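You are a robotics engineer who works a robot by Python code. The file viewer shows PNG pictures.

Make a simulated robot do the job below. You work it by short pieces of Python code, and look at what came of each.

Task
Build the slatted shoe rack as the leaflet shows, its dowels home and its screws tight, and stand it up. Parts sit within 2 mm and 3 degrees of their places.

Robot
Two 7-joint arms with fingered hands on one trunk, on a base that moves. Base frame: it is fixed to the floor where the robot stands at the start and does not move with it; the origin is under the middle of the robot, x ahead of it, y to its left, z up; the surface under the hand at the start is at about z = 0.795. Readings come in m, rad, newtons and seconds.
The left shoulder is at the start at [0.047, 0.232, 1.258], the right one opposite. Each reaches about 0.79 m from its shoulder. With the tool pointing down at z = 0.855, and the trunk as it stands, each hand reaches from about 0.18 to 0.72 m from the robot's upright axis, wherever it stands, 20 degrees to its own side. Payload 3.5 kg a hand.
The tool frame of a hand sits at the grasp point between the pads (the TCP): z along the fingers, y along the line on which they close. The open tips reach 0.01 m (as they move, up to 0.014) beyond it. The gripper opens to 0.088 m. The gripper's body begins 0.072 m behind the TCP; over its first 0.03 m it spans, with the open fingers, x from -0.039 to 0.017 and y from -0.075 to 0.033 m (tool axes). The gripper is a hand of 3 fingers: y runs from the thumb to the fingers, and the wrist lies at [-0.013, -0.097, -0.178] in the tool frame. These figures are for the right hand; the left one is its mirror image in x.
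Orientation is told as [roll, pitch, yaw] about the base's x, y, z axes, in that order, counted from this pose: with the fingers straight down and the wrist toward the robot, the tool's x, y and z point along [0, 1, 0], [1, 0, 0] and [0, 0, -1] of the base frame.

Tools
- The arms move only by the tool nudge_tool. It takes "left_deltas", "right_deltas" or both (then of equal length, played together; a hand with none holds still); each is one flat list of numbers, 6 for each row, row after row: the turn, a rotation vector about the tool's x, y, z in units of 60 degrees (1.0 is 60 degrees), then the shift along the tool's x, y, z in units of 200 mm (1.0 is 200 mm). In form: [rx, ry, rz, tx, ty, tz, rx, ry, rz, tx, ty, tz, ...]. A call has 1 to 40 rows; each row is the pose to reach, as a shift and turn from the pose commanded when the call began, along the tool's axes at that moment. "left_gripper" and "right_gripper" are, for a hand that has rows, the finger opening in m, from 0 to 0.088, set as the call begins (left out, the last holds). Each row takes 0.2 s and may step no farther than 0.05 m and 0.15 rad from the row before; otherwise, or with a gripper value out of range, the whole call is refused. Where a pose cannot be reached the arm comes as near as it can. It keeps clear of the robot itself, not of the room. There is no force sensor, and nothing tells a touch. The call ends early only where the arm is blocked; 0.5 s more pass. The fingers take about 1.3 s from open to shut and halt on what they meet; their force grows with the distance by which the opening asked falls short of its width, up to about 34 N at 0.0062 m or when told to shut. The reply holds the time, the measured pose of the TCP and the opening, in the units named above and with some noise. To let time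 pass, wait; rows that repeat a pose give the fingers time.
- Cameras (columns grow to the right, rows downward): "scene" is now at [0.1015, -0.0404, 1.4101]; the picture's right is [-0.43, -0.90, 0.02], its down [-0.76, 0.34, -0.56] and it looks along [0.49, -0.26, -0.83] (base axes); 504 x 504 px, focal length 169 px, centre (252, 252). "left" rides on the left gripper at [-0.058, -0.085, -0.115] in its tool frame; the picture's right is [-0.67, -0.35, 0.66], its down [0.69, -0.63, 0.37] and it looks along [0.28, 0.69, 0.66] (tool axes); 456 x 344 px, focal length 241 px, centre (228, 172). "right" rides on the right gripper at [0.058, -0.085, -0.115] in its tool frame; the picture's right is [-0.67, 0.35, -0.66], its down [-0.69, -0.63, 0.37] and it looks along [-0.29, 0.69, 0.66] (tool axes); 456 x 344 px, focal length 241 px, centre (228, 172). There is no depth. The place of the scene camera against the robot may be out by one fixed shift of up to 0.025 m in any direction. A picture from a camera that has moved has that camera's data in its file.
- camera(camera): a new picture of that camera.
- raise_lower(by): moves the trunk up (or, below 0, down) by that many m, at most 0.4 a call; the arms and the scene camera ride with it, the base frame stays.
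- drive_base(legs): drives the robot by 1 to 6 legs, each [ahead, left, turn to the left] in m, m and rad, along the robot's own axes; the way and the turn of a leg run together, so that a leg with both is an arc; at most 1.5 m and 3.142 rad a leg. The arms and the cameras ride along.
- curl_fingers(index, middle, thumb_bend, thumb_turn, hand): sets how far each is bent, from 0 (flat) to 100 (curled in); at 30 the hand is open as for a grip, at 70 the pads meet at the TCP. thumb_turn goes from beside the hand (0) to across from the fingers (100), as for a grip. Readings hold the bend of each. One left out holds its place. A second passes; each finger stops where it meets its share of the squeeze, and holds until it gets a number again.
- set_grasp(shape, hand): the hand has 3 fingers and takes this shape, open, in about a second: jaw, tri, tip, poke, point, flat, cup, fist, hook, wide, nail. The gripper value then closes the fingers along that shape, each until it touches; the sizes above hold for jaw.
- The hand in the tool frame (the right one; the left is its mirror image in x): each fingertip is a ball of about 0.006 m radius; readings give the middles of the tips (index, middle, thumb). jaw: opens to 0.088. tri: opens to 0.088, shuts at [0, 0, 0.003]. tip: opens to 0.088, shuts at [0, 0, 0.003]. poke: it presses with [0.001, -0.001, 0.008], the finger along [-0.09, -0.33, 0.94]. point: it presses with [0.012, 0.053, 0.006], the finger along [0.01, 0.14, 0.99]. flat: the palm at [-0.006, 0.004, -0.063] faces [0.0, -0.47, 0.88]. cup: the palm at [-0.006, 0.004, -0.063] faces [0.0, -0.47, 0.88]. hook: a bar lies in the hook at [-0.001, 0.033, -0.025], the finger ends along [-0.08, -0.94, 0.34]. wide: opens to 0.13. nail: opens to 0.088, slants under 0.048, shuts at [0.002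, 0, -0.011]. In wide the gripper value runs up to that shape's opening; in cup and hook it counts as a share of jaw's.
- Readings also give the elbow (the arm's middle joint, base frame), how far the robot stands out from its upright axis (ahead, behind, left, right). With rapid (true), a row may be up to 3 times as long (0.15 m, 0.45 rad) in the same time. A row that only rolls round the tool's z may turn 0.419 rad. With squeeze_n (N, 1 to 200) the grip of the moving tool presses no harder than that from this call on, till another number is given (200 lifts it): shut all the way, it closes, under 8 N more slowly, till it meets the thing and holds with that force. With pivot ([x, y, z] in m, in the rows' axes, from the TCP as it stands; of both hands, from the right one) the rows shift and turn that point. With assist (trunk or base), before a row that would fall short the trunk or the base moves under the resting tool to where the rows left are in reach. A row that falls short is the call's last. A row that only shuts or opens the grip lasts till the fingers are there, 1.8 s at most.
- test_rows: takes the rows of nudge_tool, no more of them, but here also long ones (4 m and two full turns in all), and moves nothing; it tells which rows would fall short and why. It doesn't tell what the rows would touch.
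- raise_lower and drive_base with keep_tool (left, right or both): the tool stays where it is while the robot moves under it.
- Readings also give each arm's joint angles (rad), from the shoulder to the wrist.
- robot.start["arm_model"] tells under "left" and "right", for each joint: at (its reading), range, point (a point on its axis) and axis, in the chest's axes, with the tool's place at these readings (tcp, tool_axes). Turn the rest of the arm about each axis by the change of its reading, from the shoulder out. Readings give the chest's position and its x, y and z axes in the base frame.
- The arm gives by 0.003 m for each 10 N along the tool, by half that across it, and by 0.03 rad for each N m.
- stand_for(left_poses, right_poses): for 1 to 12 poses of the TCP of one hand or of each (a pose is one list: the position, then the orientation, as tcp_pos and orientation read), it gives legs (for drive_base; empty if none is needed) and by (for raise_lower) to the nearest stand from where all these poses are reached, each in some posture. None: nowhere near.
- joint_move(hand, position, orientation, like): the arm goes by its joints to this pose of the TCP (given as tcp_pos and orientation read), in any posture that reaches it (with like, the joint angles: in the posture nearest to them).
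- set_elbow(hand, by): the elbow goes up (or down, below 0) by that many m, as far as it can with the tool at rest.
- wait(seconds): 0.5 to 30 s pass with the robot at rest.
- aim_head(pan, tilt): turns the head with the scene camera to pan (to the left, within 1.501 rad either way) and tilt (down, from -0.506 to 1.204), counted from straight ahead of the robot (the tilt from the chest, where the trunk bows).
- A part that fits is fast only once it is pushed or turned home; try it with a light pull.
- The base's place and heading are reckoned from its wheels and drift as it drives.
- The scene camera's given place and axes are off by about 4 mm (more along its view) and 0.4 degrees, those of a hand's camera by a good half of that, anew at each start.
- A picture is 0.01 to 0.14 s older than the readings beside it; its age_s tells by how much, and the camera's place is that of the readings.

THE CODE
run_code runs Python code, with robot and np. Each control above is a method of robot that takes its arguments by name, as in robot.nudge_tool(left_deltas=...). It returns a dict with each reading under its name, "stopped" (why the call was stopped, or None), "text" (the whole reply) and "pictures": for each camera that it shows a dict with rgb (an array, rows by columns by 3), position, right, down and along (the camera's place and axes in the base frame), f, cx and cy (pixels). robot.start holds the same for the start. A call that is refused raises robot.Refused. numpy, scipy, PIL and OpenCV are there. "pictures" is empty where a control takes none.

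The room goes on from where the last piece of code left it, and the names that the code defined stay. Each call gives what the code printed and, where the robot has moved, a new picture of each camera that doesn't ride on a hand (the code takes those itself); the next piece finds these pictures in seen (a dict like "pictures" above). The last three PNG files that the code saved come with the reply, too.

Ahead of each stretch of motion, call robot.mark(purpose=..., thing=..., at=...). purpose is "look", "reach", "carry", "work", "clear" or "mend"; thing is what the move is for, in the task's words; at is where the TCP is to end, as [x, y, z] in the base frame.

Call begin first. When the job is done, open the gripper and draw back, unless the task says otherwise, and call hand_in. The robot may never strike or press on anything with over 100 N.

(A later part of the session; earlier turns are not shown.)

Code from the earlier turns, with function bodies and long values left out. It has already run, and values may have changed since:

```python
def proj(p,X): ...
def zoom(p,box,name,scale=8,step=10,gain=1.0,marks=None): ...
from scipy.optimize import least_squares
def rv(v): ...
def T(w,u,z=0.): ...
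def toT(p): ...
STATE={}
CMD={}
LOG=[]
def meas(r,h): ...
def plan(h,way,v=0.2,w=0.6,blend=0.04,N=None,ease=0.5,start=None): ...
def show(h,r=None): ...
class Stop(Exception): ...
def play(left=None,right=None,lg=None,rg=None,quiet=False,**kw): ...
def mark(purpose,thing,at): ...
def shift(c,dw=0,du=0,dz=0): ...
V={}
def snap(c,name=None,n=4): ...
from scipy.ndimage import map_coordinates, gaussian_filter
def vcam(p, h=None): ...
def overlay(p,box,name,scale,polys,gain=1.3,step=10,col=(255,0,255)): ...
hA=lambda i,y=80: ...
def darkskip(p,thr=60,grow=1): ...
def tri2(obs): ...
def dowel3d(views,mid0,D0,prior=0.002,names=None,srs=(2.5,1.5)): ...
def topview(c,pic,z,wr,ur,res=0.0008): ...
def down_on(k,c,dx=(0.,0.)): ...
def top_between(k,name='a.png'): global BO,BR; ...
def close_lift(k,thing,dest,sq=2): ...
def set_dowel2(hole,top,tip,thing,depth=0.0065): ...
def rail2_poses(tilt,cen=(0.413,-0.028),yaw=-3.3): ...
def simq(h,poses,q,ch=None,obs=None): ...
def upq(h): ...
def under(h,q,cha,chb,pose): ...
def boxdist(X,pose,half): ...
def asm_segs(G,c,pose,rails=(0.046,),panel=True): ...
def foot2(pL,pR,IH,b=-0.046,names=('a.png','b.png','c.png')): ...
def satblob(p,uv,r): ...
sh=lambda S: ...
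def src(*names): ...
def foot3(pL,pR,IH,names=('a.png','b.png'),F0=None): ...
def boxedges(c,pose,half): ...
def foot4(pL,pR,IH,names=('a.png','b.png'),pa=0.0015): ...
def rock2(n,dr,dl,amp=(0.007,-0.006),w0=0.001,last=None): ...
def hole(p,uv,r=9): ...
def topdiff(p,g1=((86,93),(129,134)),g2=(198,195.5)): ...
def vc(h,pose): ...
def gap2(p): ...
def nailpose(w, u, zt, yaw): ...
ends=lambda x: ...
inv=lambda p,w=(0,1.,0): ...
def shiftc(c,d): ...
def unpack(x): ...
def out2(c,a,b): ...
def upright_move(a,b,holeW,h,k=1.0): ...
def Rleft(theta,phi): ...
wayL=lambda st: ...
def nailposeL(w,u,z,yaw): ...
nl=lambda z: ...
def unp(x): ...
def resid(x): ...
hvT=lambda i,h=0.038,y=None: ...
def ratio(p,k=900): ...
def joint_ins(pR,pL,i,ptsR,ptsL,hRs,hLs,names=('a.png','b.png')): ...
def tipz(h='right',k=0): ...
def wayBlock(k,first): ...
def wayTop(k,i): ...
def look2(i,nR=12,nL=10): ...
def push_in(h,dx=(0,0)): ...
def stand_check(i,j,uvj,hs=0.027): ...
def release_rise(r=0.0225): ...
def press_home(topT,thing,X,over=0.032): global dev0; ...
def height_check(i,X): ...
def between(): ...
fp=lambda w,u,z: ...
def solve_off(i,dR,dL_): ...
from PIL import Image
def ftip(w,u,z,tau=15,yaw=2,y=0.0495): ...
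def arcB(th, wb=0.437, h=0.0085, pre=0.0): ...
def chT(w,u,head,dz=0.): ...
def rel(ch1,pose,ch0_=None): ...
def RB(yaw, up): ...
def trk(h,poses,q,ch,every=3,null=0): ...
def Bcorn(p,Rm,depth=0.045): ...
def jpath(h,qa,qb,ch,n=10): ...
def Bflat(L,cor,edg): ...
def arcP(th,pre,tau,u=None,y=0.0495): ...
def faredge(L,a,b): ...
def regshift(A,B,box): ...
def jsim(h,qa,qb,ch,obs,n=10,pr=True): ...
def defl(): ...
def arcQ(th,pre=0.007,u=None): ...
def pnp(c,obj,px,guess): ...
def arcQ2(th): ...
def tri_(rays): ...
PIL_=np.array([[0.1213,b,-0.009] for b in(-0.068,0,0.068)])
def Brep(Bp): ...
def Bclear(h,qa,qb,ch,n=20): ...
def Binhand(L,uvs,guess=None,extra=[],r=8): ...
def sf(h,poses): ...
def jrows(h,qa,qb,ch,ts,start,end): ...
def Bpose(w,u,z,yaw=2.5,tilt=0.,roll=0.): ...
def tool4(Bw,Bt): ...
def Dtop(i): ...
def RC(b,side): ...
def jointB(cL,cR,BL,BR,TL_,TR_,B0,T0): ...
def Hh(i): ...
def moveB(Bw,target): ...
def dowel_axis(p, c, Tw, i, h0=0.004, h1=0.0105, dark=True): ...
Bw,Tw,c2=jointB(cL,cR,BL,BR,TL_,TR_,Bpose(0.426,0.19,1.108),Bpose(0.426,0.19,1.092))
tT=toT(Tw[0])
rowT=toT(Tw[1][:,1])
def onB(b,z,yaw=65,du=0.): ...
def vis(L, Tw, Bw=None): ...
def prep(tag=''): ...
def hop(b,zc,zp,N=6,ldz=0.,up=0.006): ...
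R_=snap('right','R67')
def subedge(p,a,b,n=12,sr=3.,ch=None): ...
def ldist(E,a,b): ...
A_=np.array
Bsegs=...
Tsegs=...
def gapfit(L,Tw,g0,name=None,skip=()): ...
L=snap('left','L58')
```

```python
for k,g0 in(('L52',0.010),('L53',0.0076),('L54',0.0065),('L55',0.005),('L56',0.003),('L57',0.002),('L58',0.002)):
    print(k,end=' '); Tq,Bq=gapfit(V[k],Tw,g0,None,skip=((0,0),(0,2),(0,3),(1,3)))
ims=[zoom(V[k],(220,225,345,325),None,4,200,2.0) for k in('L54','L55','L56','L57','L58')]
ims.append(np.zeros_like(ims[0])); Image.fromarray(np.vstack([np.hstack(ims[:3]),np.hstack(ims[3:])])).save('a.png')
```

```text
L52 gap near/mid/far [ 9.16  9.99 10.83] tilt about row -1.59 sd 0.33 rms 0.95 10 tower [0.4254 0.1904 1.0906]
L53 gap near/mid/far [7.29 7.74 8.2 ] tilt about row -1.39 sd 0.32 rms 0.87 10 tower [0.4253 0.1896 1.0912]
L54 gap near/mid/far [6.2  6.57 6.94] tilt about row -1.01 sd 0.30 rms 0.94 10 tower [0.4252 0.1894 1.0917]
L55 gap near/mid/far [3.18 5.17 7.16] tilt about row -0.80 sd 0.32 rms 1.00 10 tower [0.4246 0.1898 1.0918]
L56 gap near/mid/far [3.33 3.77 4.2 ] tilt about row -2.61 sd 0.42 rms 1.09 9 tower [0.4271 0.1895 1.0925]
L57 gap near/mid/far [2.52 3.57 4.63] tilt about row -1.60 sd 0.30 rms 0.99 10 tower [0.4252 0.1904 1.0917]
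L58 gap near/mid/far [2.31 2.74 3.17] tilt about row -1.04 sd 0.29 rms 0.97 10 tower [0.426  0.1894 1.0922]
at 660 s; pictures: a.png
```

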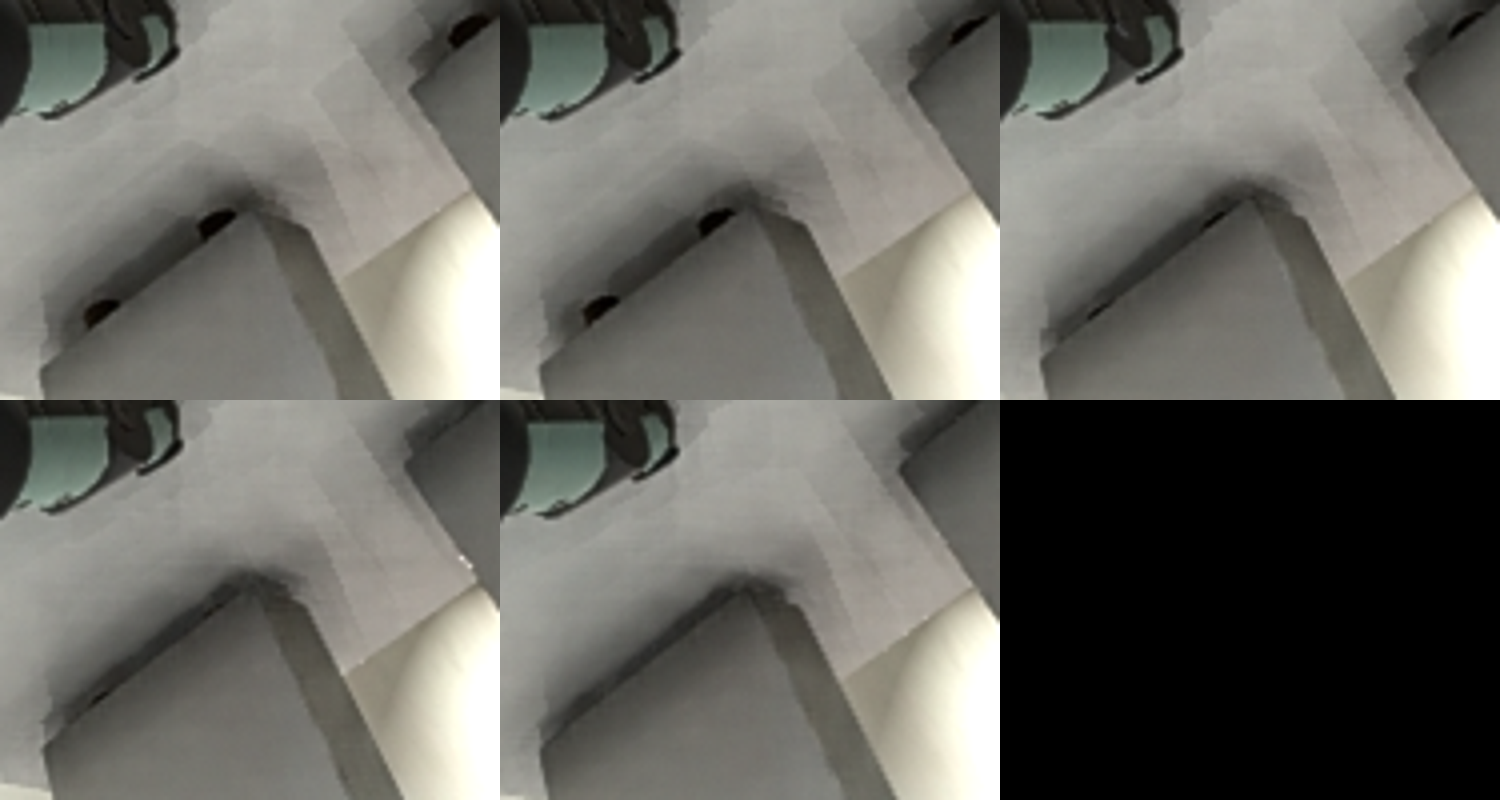

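```python
try:
    r=play(right=[shift(CMD['right'],dz=-0.003)],quiet=True)
except Stop as e: print('stop',e)
prep('far')
L=snap('left','L59'); zoom(L,(230,160,456,344),'a.png',5,10,1.6); Tq,Bq=gapfit(L,Tw,0.002,None,skip=((0,0),(0,2),(0,3),(1,3)))
```

```text
clock: 660.6
left_tcp_pos: [0.4807, 0.1212, 1.1038]
left_orientation: [-3.089, -1.399, 1.262]
left_grip_width: 0.0111
left_shape: tri
left_bend: [65.0, 65.0, 63.0, 100.0]
left_fingertips: [[-0.0093, 0.0107, 0.0029], [0.007, 0.0123, 0.0044], [-0.0006, -0.0133, 0.0027]]
left_joint angles: [1.107, 1.524, -1.527, 2.046, 0.304, 1.861, -0.047]
left_elbow: [0.4087, 0.4721, 1.149]
right_tcp_pos: [0.5469, 0.0356, 1.1214]
right_orientation: [0.006, -0.023, 0.61]
right_grip_width: 0.0001
right_shape: tri
right_bend: [71.0, 72.0, 73.0, 100.0]
right_fingertips: [[0.0071, 0.0013, 0.0032], [-0.0068, 0.0002, 0.0028], [-0.0001, -0.0022, 0.0009]]
right_joint angles: [2.311, 0.579, -1.604, 1.59, 2.066, -0.951, 0.901]
right_elbow: [0.3127, -0.2713, 1.3321]
right joints allow a turn about the tool's z of: [1.222, -1.571]
trunk travel left (down, up): [-0.215, 0.24]
robot x, y, heading: [0.0665, 0.0402, -0.306]
stands out: [0.491, 0.265, 0.591, 0.301]
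chest position: [0.0893, 0.0358, 1.1367]
chest axes: [[0.9419, -0.2976, -0.1556], [0.301, 0.9536, -0.0016], [0.1489, -0.0454, 0.9878]]
head pan, tilt: [0.25, 0.698]
stopped in row 1 (right hand): the arm was blocked; the commanded pose is now the measured one
stop stopped in row 1 (right hand): the arm was blocked; the commanded pose is now the measured one
far F 2 tip [0.5124 0.1939 1.1191] dev [0. 0. 0.] ang [0. 0. 0.] [[0.0071, 0.0013, 0.0032], [-0.0068, 0.0002, 0.0028], [-0.0001, -0.0022, 0.0009]]
   left dev [ 0.4  0.  -1.5] [[-0.0093, 0.0107, 0.0029], [0.007, 0.0123, 0.0044], [-0.0006, -0.0133, 0.0027]]
gap near/mid/far [ 3.29  0.93 -1.44] tilt about row -0.29 sd 0.26 rms 1.12 10 tower [0.4252 0.1905 1.0926]
at 661 s; pictures: scene, a.png
```

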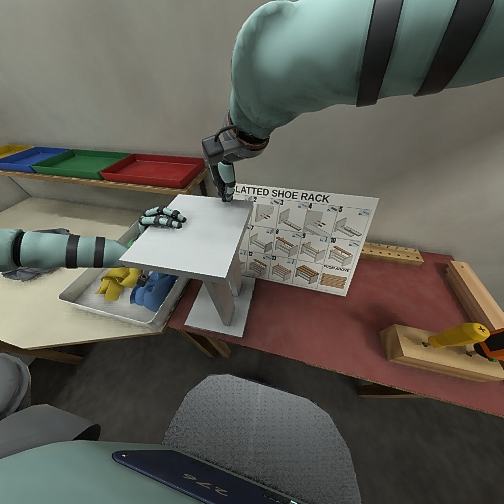

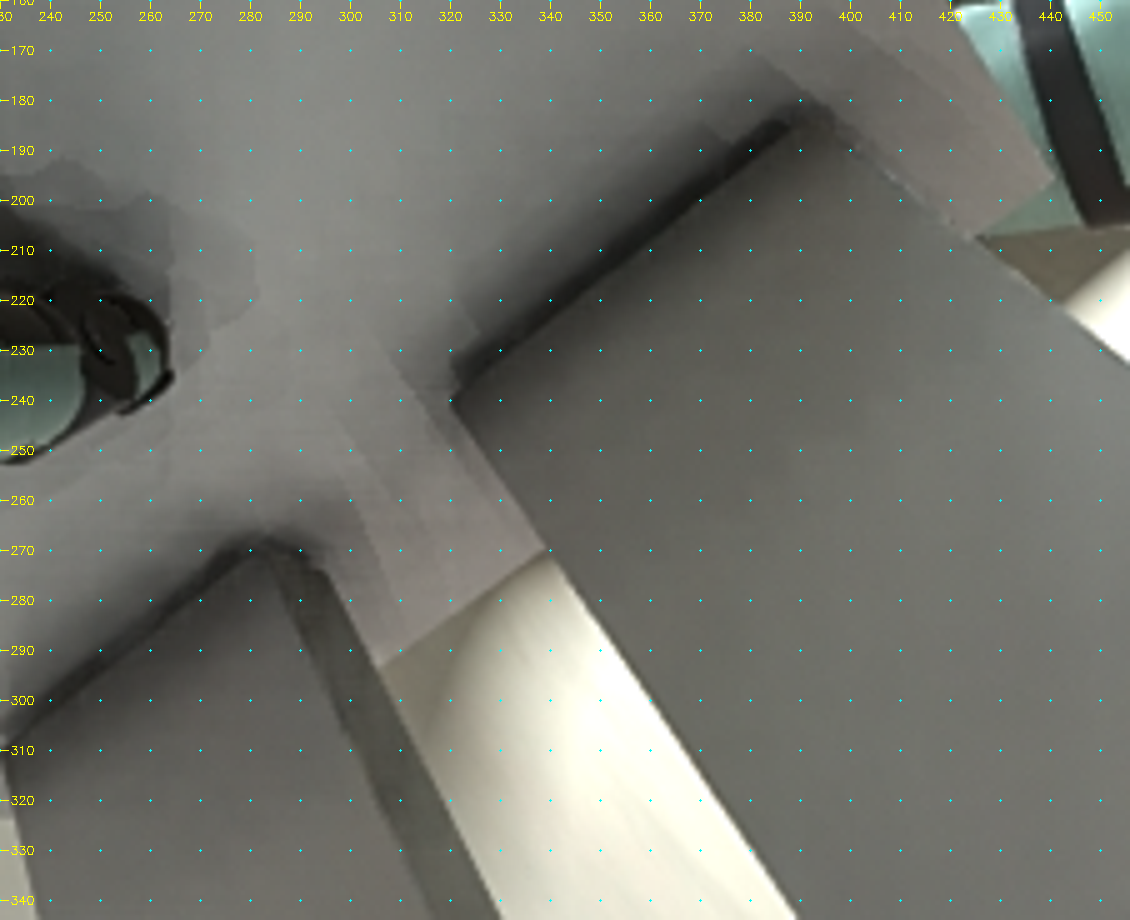

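```python
def railtop(L,Tq,b0,b1,sr=5):
    c=vcam(L); g=L['rgb'].mean(2); hs=np.arange(-0.005,0.0051,0.00005); prs=[]
    for b in np.linspace(b0,b1,25):
        uv=proj(c,Tq[0]+np.c_[0*hs+0.009,0*hs+b,hs]@Tq[1].T); prs.append(map_coordinates(g,[uv[:,1]-0.5,uv[:,0]-0.5],order=3))
    pr=np.log(np.mean(prs,0)); gr=np.gradient(gaussian_filter(pr,4)); return hs[np.argmax(gr)],hs,np.exp(pr)
def gap3(L,g0,pr=False):
    c=vcam(L); Bs=[Bsegs[i] for i in(1,4,5,6)]+[(A_([0.06,-0.095,0]),A_([0.115,-0.095,0]))]; Ts=[Tsegs[i] for i in(2,4,5)]
    def unp(x):
        Bq=(Tw[0]+x[:3]+[0,0,g0],rv(x[3:6])@Tw[1]); return Bq
    x=np.zeros(6); pil=hole(L,(260.5,59),5)
    for sr in(5,3,2):
        Bq=unp(x); E=[(a,b,subedge(L,proj(c,Bq[0]+Bq[1]@a),proj(c,Bq[0]+Bq[1]@b),10,sr)) for a,b in Bs+Ts]
        def f(x):
            Bq=unp(x); return np.r_[np.concatenate([ldist(e,proj(c,Bq[0]+Bq[1]@a),proj(c,Bq[0]+Bq[1]@b))/0.4 for a,b,e in E[:5] if len(e)]),(proj(c,Bq[0]+Bq[1]@PIL_[0])-pil)/0.2,np.concatenate([ldist(e,proj(c,Bq[0]+Bq[1]@a),proj(c,Bq[0]+Bq[1]@b))/1.5 for a,b,e in E[5:] if len(e)]),x[:3]/0.003,x[3:]/0.02]
        s=least_squares(f,x,loss='soft_l1',x_scale=[.001]*3+[.01]*3); x=s.x
    Bq=unp(x); B2=(Bq[0]+Bq[1]@[0,0,g0],Bq[1])
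    out=[railtop(L,B2,*bb)[0]+g0 for bb in((-0.052,-0.040),(-0.024,-0.019),(0.038,0.054))]
    print('gap at b=-46,-22,+46:',(A_(out)*1e3).round(2),'B',toT(Bq[0]).round(4),'rms %.2f'%np.sqrt(np.mean(s.fun**2)))
for k,g0 in(('L52',0.010),('L53',0.0076),('L54',0.0065),('L55',0.005),('L56',0.003),('L57',0.002),('L58',0.002),('L59',0.002)):
    print(k,end=' '); gap3(V[k],g0)
```

```text
L52 gap at b=-46,-22,+46: [ 9.5  10.45 10.3 ] B [0.4257 0.1899 1.101 ] rms 0.75
L53 gap at b=-46,-22,+46: [7.35 8.3  7.55] B [0.4256 0.1892 1.0992] rms 0.65
L54 gap at b=-46,-22,+46: [6.25 7.25 6.45] B [0.4254 0.1891 1.0985] rms 0.80
L55 gap at b=-46,-22,+46: [4.45 6.   6.1 ] B [0.4247 0.1893 1.0976] rms 0.98
L56 gap at b=-46,-22,+46: [1.45 6.25 3.45] B [0.4262 0.1913 1.0944] rms 3.23
L57 gap at b=-46,-22,+46: [2.8 3.7 3.8] B [0.4254 0.1901 1.0956] rms 0.83
L58 gap at b=-46,-22,+46: [0.75 1.95 2.55] B [0.4254 0.1901 1.0938] rms 1.36
L59 gap at b=-46,-22,+46: [1.45 2.4  2.8 ] B [0.4254 0.191  1.0928] rms 1.19
at 661 s; pictures: none, as the robot has not moved
```

```python
def firm(b,ztcp,dev=0.0245,pre=0.016,first=None):
    P=(first or [])+plan('right',[onB(b,ztcp-pre,52)],N=4,ease=0.2,start=(first[-1] if first else None)); P+=[P[-1],onB(b,ztcp-dev,52)]
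    n0=len(LOG)
    try: play(right=P,quiet=True)
    except Stop as e: print('stop',e)
    prep()
import io,contextlib
firm(0.0855,1.1208)
L=snap('left','L60'); zoom(L,(230,160,456,344),'a.png',5,10,1.6); gap3(L,0.0015)
```

```text
clock: 662.3
left_tcp_pos: [0.4807, 0.121, 1.1037]
left_orientation: [-3.092, -1.4, 1.266]
left_grip_width: 0.0112
left_shape: tri
left_bend: [65.0, 65.0, 63.0, 100.0]
left_fingertips: [[-0.0083, 0.0103, 0.0024], [0.0078, 0.0118, 0.0036], [-0.0006, -0.0133, 0.0027]]
left_joint angles: [1.108, 1.524, -1.527, 2.046, 0.304, 1.861, -0.047]
left_elbow: [0.4087, 0.4721, 1.149]
right_tcp_pos: [0.5482, 0.0369, 1.1212]
right_orientation: [0.005, -0.025, 0.607]
right_grip_width: 0.0001
right_shape: tri
right_bend: [71.0, 72.0, 73.0, 100.0]
right_fingertips: [[0.0071, 0.0013, 0.0032], [-0.0068, 0.0002, 0.0028], [-0.0001, -0.0022, 0.0009]]
right_joint angles: [2.306, 0.578, -1.599, 1.588, 2.058, -0.956, 0.908]
right_elbow: [0.3137, -0.2718, 1.3327]
right joints allow a turn about the tool's z of: [1.222, -1.571]
trunk travel left (down, up): [-0.215, 0.239]
robot x, y, heading: [0.0664, 0.0402, -0.306]
stands out: [0.492, 0.265, 0.591, 0.301]
chest position: [0.0893, 0.0359, 1.1366]
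chest axes: [[0.9419, -0.2976, -0.1558], [0.301, 0.9536, -0.0016], [0.149, -0.0453, 0.9878]]
head pan, tilt: [0.25, 0.698]
stopped in row 6 (right hand): the arm was blocked; the commanded pose is now the measured one
stop stopped in row 6 (right hand): the arm was blocked; the commanded pose is now the measured one
 F 2 tip [0.5133 0.1955 1.1189] dev [0. 0. 0.] ang [0. 0. 0.] [[0.0071, 0.0013, 0.0032], [-0.0068, 0.0002, 0.0028], [-0.0001, -0.0022, 0.0009]]
   left dev [ 0.5 -0.2 -1.6] [[-0.0083, 0.0103, 0.0024], [0.0078, 0.0118, 0.0036], [-0.0006, -0.0133, 0.0027]]
gap at b=-46,-22,+46: [1.7  2.55 2.6 ] B [0.4257 0.1908 1.0927] rms 1.09
at 662 s; pictures: scene, a.png
```

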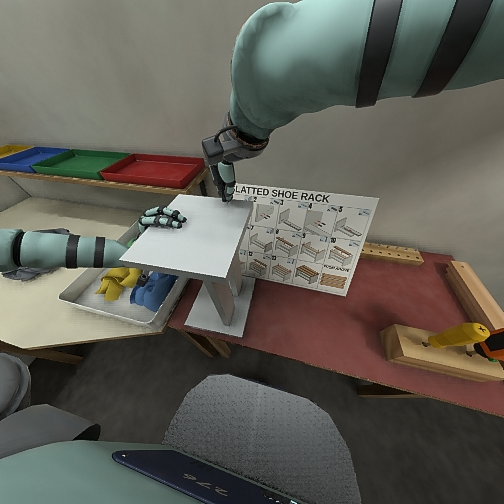

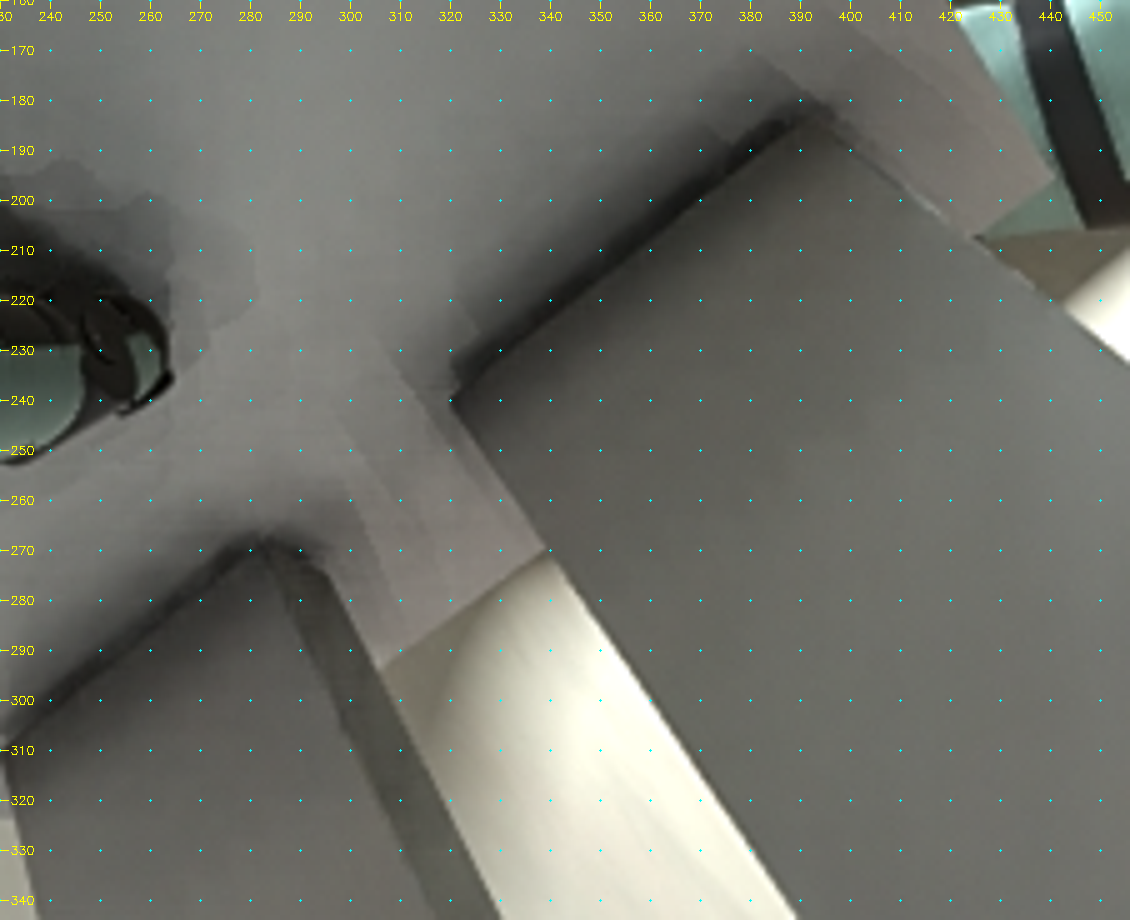

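```python
upT=np.array([-rowT[1],rowT[0]])
def onL(b,z,du=0.075): return (T(tT[0]+b*rowT[0]+du*upT[0],tT[1]+b*rowT[1]+du*upT[1],z),RB(-87.8,90))
c0=CMD['left']
PL=[c0,c0]+plan('left',[onL(0.02,1.102),onL(0.074,1.100)],v=0.1,blend=0.01)
PR=plan('right',[onB(0.0855,1.129,52),onB(0.083,1.129,52,-0.025),onB(0.083,1.1245,52,-0.025)],N=len(PL),blend=0.004)
mark('work','second side panel',onB(0.083,1.118,52,-0.025)[0])
r=play(left=PL,right=PR,lg=0.030); print(r['left_fingertips'])
L=snap('left','L61'); zoom(L,(0,0,456,344),'a.png',3,50,1.6)
R_=snap('right','R68'); zoom(R_,(0,0,456,344),'b.png',2,50,1.0)
```

```text
left t=665.0 T [0.4995 0.2669 1.0983] rpy [-40.  -89.9 -47.8] dev mm [ 3.1 -0.2 -1.7] deg [0.08 0.07 0.01] grip 0.0279 elb [0.28 0.56 1.15] q [ 1.22  1.44 -1.52  1.76  0.3   1.76  0.22] 
right t=665.0 T [0.509  0.1668 1.1243] rpy [-0.1  0.1 51.9] dev mm [ 0.7 -0.7 -0.2] deg [-0.13  0.03 -0.11] grip 0.0001 elb [ 0.37 -0.19  1.34] q [ 2.3   0.66 -1.59  1.66  2.09 -0.99  0.9 ] 
[[-0.0076, 0.0209, 0.004], [0.0084, 0.0207, 0.0046], [-0.0015, -0.0216, 0.0028]]
at 665 s; pictures: scene, a.png, b.png
```

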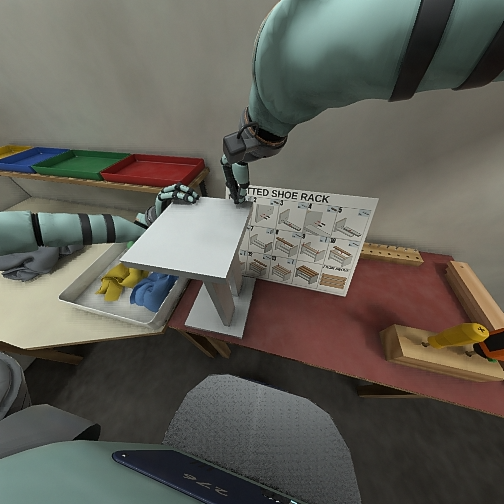

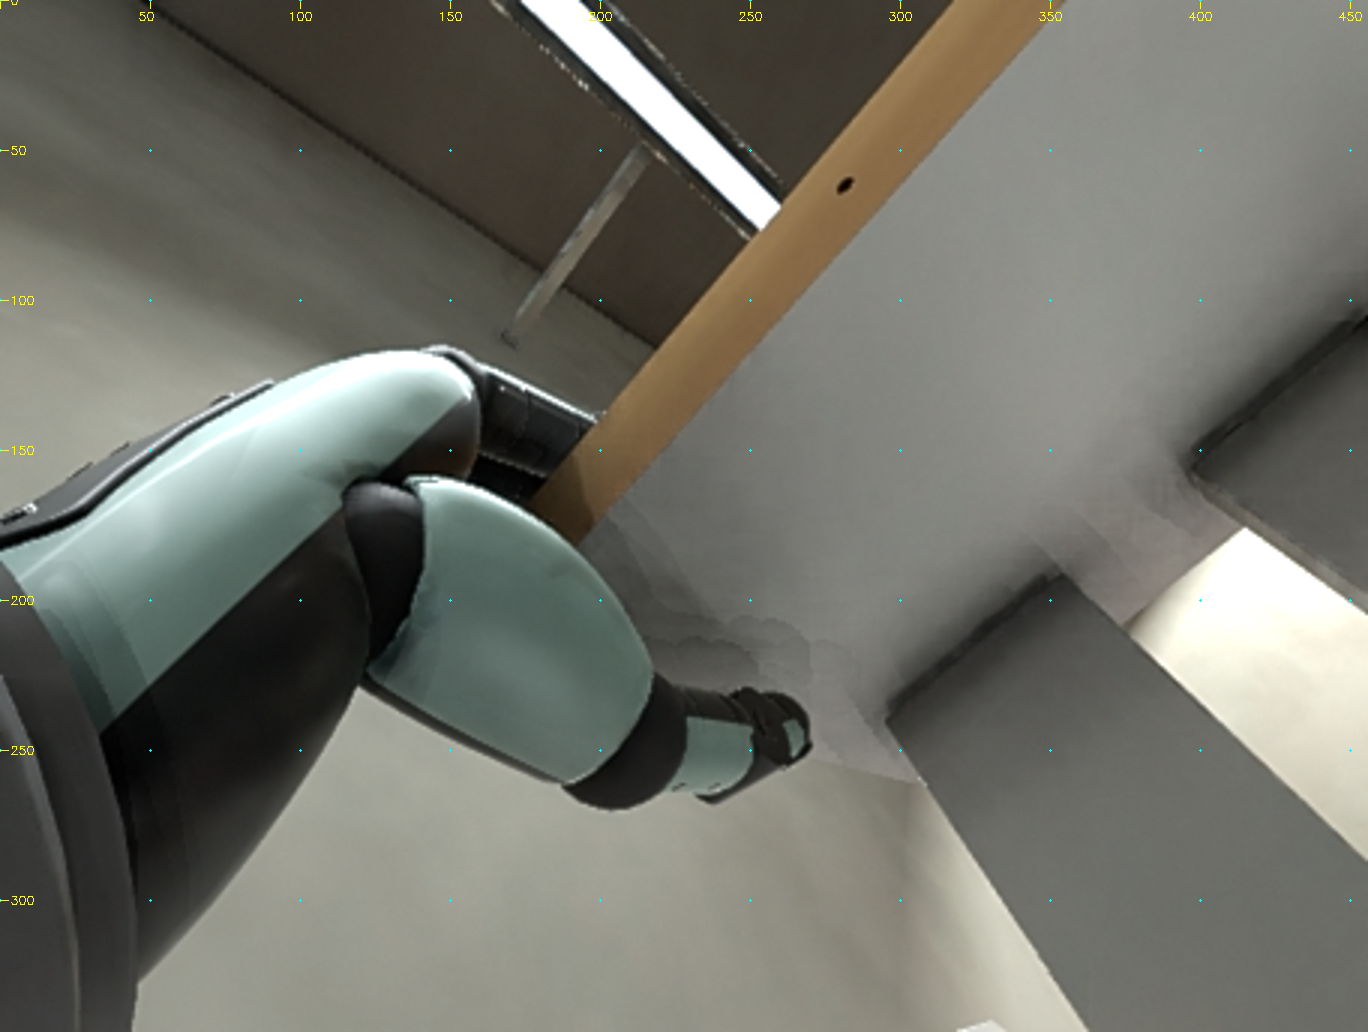

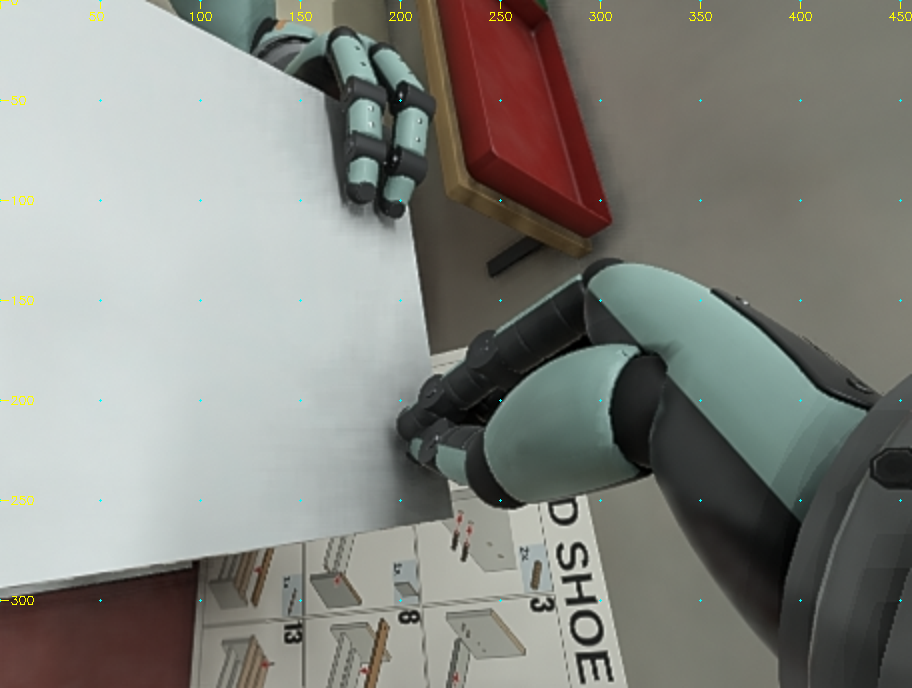

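```python
devL0=toT(meas(STATE,'left')[0]-CMD['left'][0]); dev0=0.
def duo(bR,bL,zR,zL,dR=0.0195,dL=0.009,du=-0.025,N=6,hold=1):
    PR=[onB(bR,zR,52,du)]+[onB(bR,zR-dR*t,52,du) for t in np.linspace(0,1,N+1)[1:]]; PL=[onL(bL,zL)]+[onL(bL,zL-dL*t) for t in np.linspace(0,1,N+1)[1:]]
    try: play(left=PL+PL[-1:]*hold,right=PR+PR[-1:]*hold,quiet=True)
    except Stop as e: print('stop',e)
    prep()
duo(0.083,0.074,1.1215,1.0965)
L=snap('left','L62'); zoom(L,(240,60,456,300),'a.png',5,10,1.8)
R_=snap('right','R69'); zoom(R_,(0,0,456,344),'b.png',2,50,1.0)
```

```text
F 65 tip [0.5061 0.1676 1.1191] dev [-1.8  0.4 19.4] ang [ 0.8 -0.4 -0.2] [[0.0071, 0.0003, 0.0033], [-0.0068, 0.0002, 0.0028], [-0.0001, -0.0022, 0.0009]]
   left dev [-2.3 -0.7  6.1] [[-0.0083, 0.0261, 0.0036], [0.0068, 0.0247, 0.004], [-0.0015, -0.0216, 0.0028]]
at 667 s; pictures: scene, a.png, b.png
```

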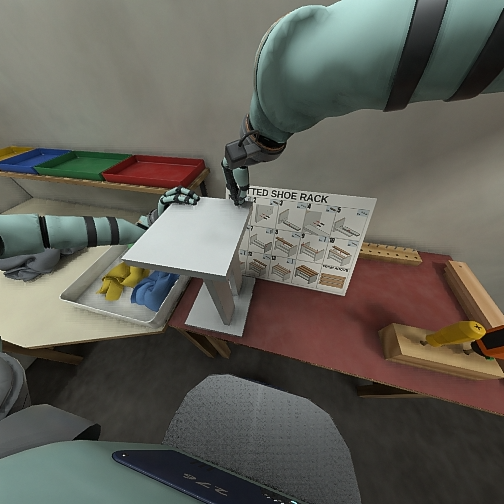

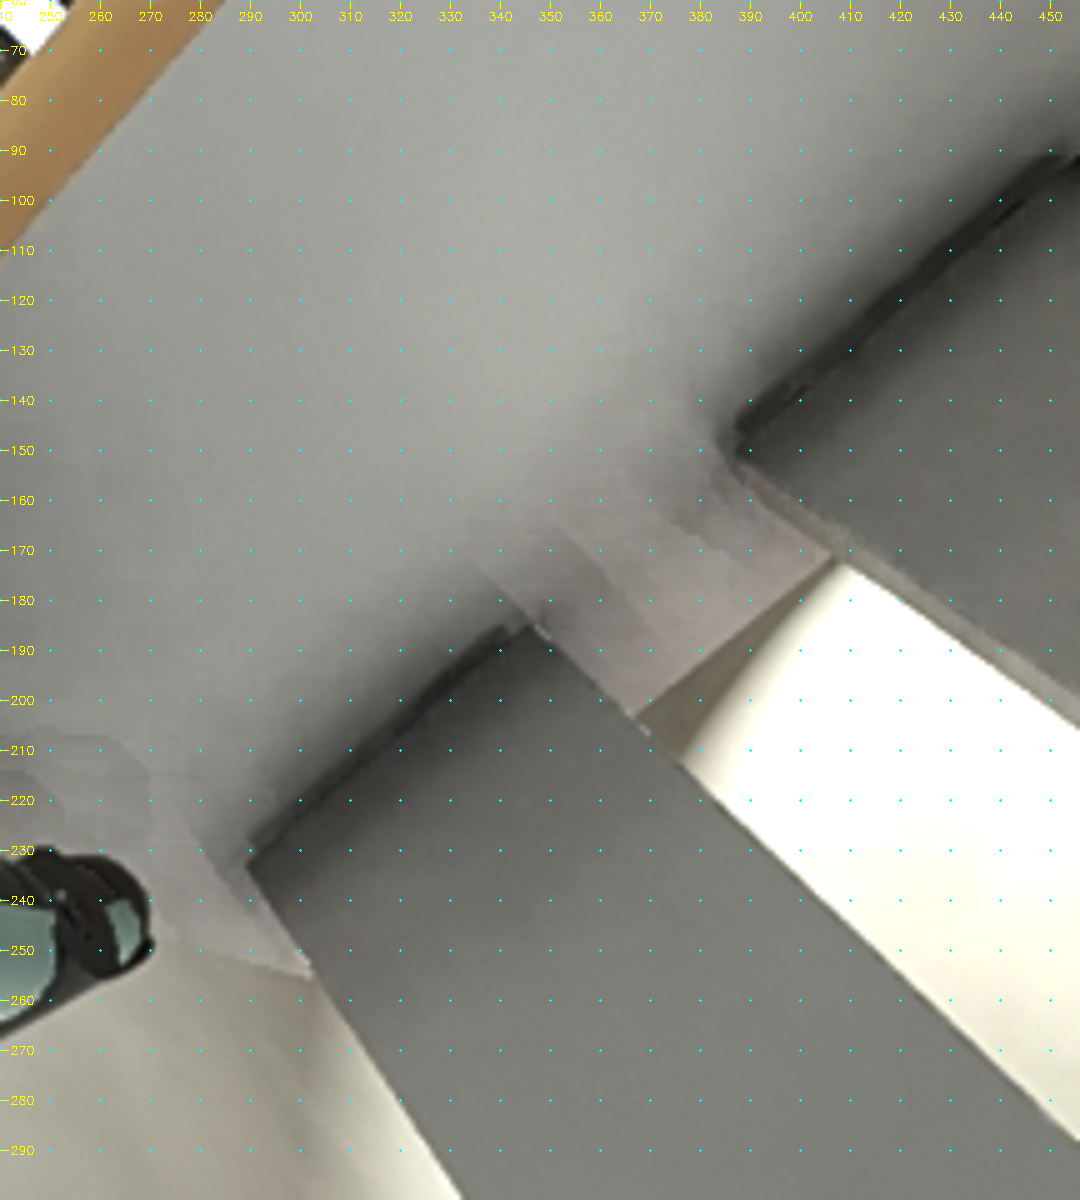

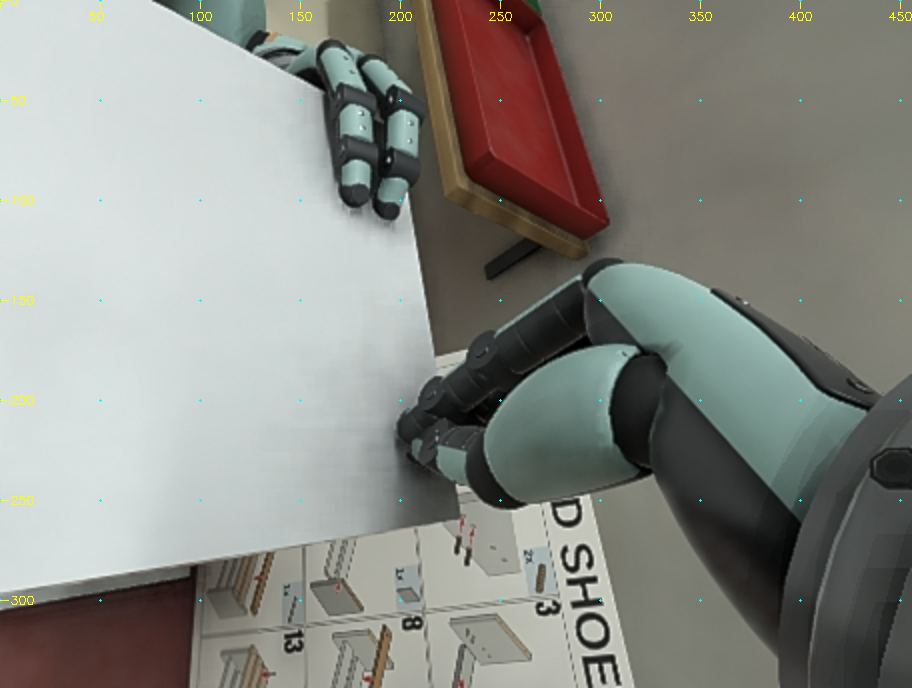

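```python
Bs2=[(A_([-0.0487,-0.013,0]),A_([-0.0487,0.008,0])),(A_([-0.02,0.095,0]),A_([0.012,0.095,0])),(A_([0.1213,-0.02,0]),A_([0.1213,0.06,0])),(A_([0.1213,-0.015,-0.018]),A_([0.1213,0.04,-0.018]))]
Ts2=[(A_([0.009,0.075,0.006]),A_([0.009,0.075,0.07])),(A_([0.009,0.017,0.02]),A_([0.009,0.017,0.07])),(A_([-0.009,-0.017,0.016]),A_([-0.009,-0.017,0.035]))]
def gap4(L,g0,name=None,pil0=(281,62)):
    c=vcam(L); pil=hole(L,pil0,7)
    def unp(x):
        Tq=(Tw[0]+x[:3],rv(x[3:6])@Tw[1]); return Tq,(Tq[0]+Tq[1]@A_([0,0,-g0]),Tq[1]@rv([x[6],x[7],0]))
    x=np.zeros(8)
    for sr in(7,4,2):
        Tq,Bq=unp(x); E=[(k,a,b,subedge(L,proj(c,Pq[0]+Pq[1]@a),proj(c,Pq[0]+Pq[1]@b),10,sr)) for k,(segs,Pq) in enumerate(((Bs2,Bq),(Ts2,Tq))) for a,b in segs]
        def f(x):
            Tq,Bq=unp(x); return np.r_[np.concatenate([ldist(e,proj(c,(Bq,Tq)[k][0]+(Bq,Tq)[k][1]@a),proj(c,(Bq,Tq)[k][0]+(Bq,Tq)[k][1]@b))/0.4 for k,a,b,e in E if len(e)]),(proj(c,Bq[0]+Bq[1]@PIL_[1])-pil)/0.2,x[:3]/0.003,x[3:6]/0.006,x[6]/0.008,x[7]/0.02]
        s=least_squares(f,x,loss='soft_l1',x_scale=[.001]*3+[.01]*5); x=s.x
    Tq,Bq=unp(x); B2=(Bq[0]+Bq[1]@[0,0,g0],Bq[1])
    out=[railtop(L,B2,*bb)[0]+g0 for bb in((-0.026,-0.020),(0.019,0.024),(0.038,0.054),(0.069,0.073))]
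    print('gap',(A_(out)*1e3).round(2),'B',toT(Bq[0]).round(4),'tilt',np.degrees(x[6:8]).round(2),'rms %.2f'%np.sqrt(np.mean(s.fun**2)),[len(e[3]) for e in E])
    if name: overlay(L,(220,0,456,344),name,4,[A_([proj(c,Pq[0]+Pq[1]@a),proj(c,Pq[0]+Pq[1]@b)]) for segs,Pq in((Bs2+[(A_([0.009,-0.075,0]),A_([0.009,0.09,0]))],Bq),(Ts2,Tq)) for a,b in segs],1.8,50)
gap4(V['L61'],0.002,'b.png'); gap4(L,0.001,'a.png',(275,57))
```

```text
gap [2.8  2.9  2.3  3.15] B [0.4277 0.1912 1.0943] tilt [0.51 0.49] rms 0.84 [10, 10, 10, 10, 10, 9, 10]
gap [2.75 2.95 2.25 2.7 ] B [0.4262 0.1908 1.0954] tilt [0.66 0.57] rms 0.78 [10, 8, 10, 10, 10, 10, 10]
at 667 s; pictures: b.png, a.png
```

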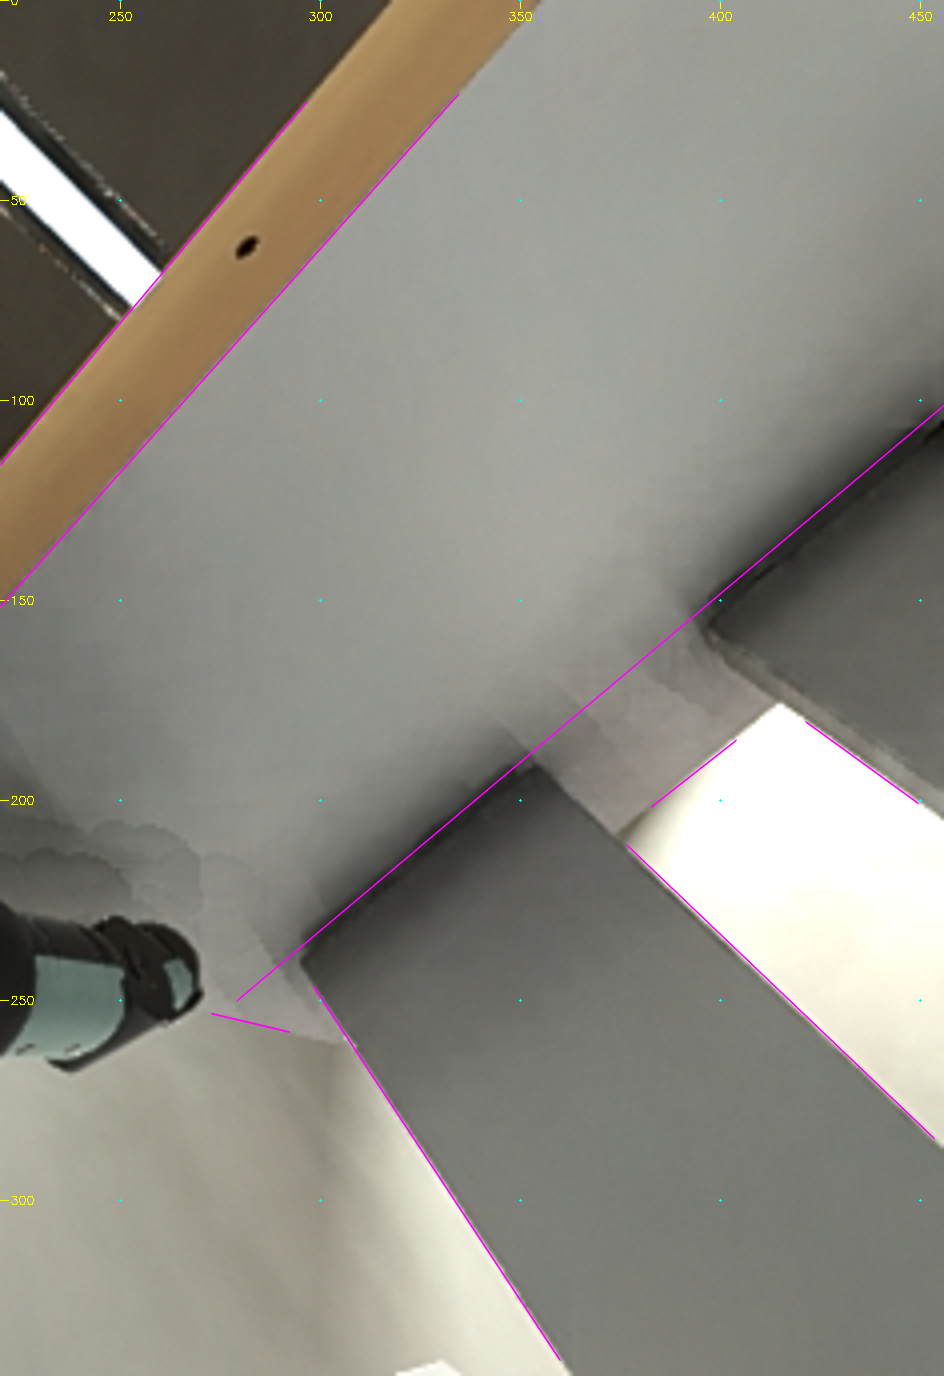

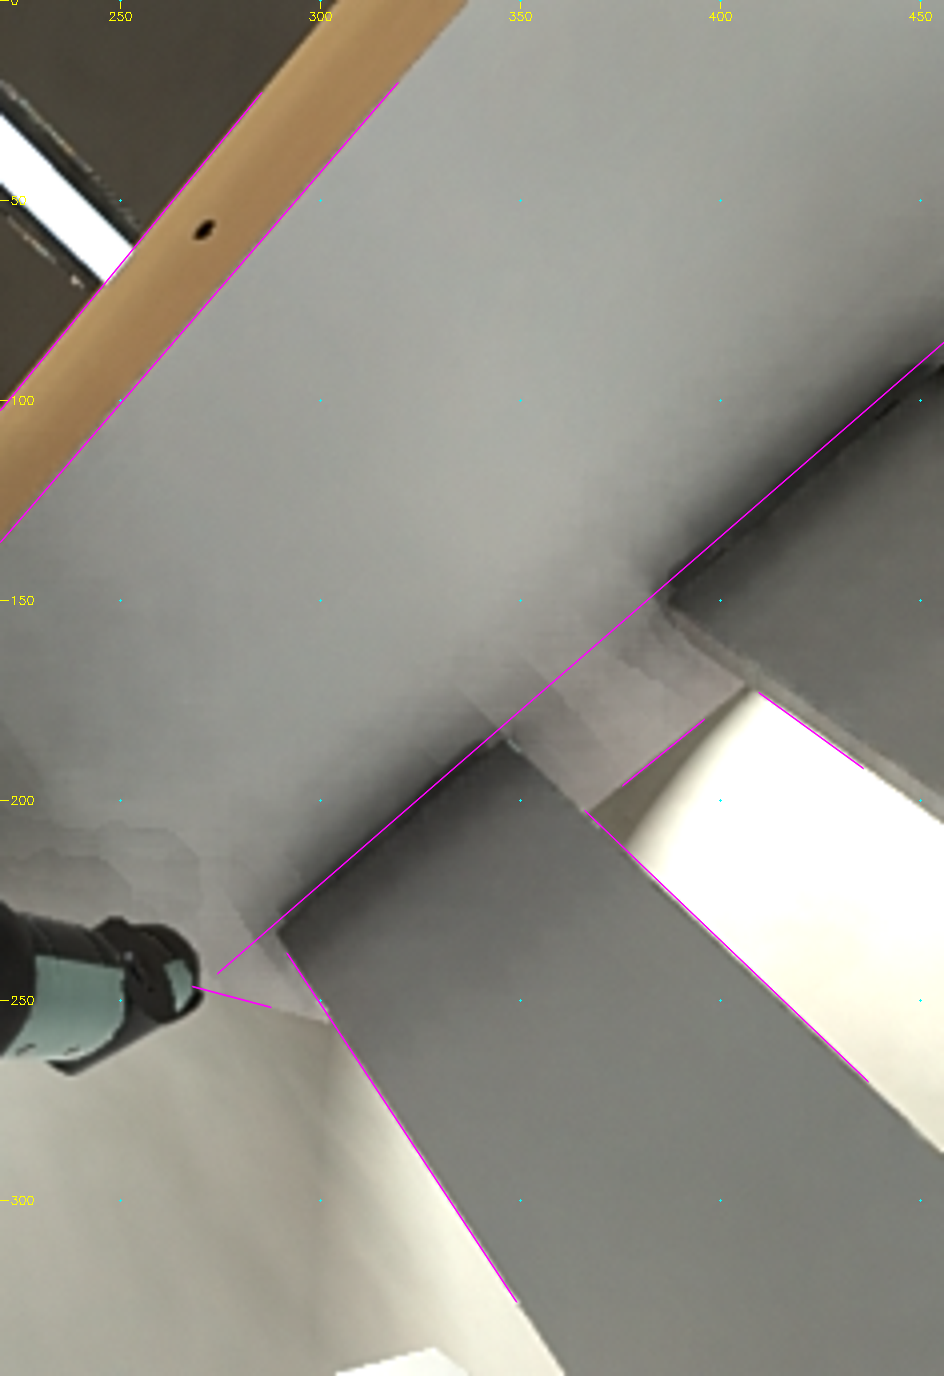

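```python
def swap(b0R,b0L,bR,bL,du=-0.025):
    PR=plan('right',[onB(b0R,1.127,52,du),onB(bR,1.127,52,du),onB(bR,1.1245,52,du)],v=0.15,blend=0.004)
    n0=2; PL=plan('left',[onL(b0L,1.1005)],N=n0); PR0=plan('right',[onB(b0R,1.127,52,du)],N=n0)
    PR=plan('right',[onB(bR,1.126,52,du)],v=0.16,start=PR0[-1]); PL+=plan('left',[onL(bL,1.1005)],N=len(PR),start=PL[-1])
    play(left=PL,right=PR0+PR,quiet=True)
mark('work','second side panel',onB(-0.083,1.118,52,-0.025)[0])
swap(0.083,0.074,-0.083,-0.074)
L=snap('left','L63'); zoom(L,(0,0,456,344),'b.png',3,50,1.6); devL0=toT(meas(STATE,'left')[0]-CMD['left'][0]); print(devL0,STATE['left_fingertips'])
duo(-0.083,-0.074,1.1215,1.0965)
L=snap('left','L64'); zoom(L,(0,0,456,344),'a.png',3,50,1.6)
```

```text
[ 0.00305088 -0.00189148 -0.0023    ] [[-0.0069, 0.0208, 0.0039], [0.0079, 0.0216, 0.0033], [-0.0015, -0.0216, 0.0028]]
 F 61 tip [0.3405 0.1608 1.1186] dev [-1.5  0.3 18.3] ang [ 0.7 -0.  -0.2] [[0.0071, 0.0004, 0.0019], [-0.0073, -0.0006, 0.0023], [-0.0001, -0.0022, 0.0009]]
   left dev [-4.5  0.4  4.3] [[-0.0071, 0.0255, 0.004], [0.0069, 0.0249, 0.0032], [-0.0015, -0.0216, 0.0028]]
at 672 s; pictures: scene, b.png, a.png
```

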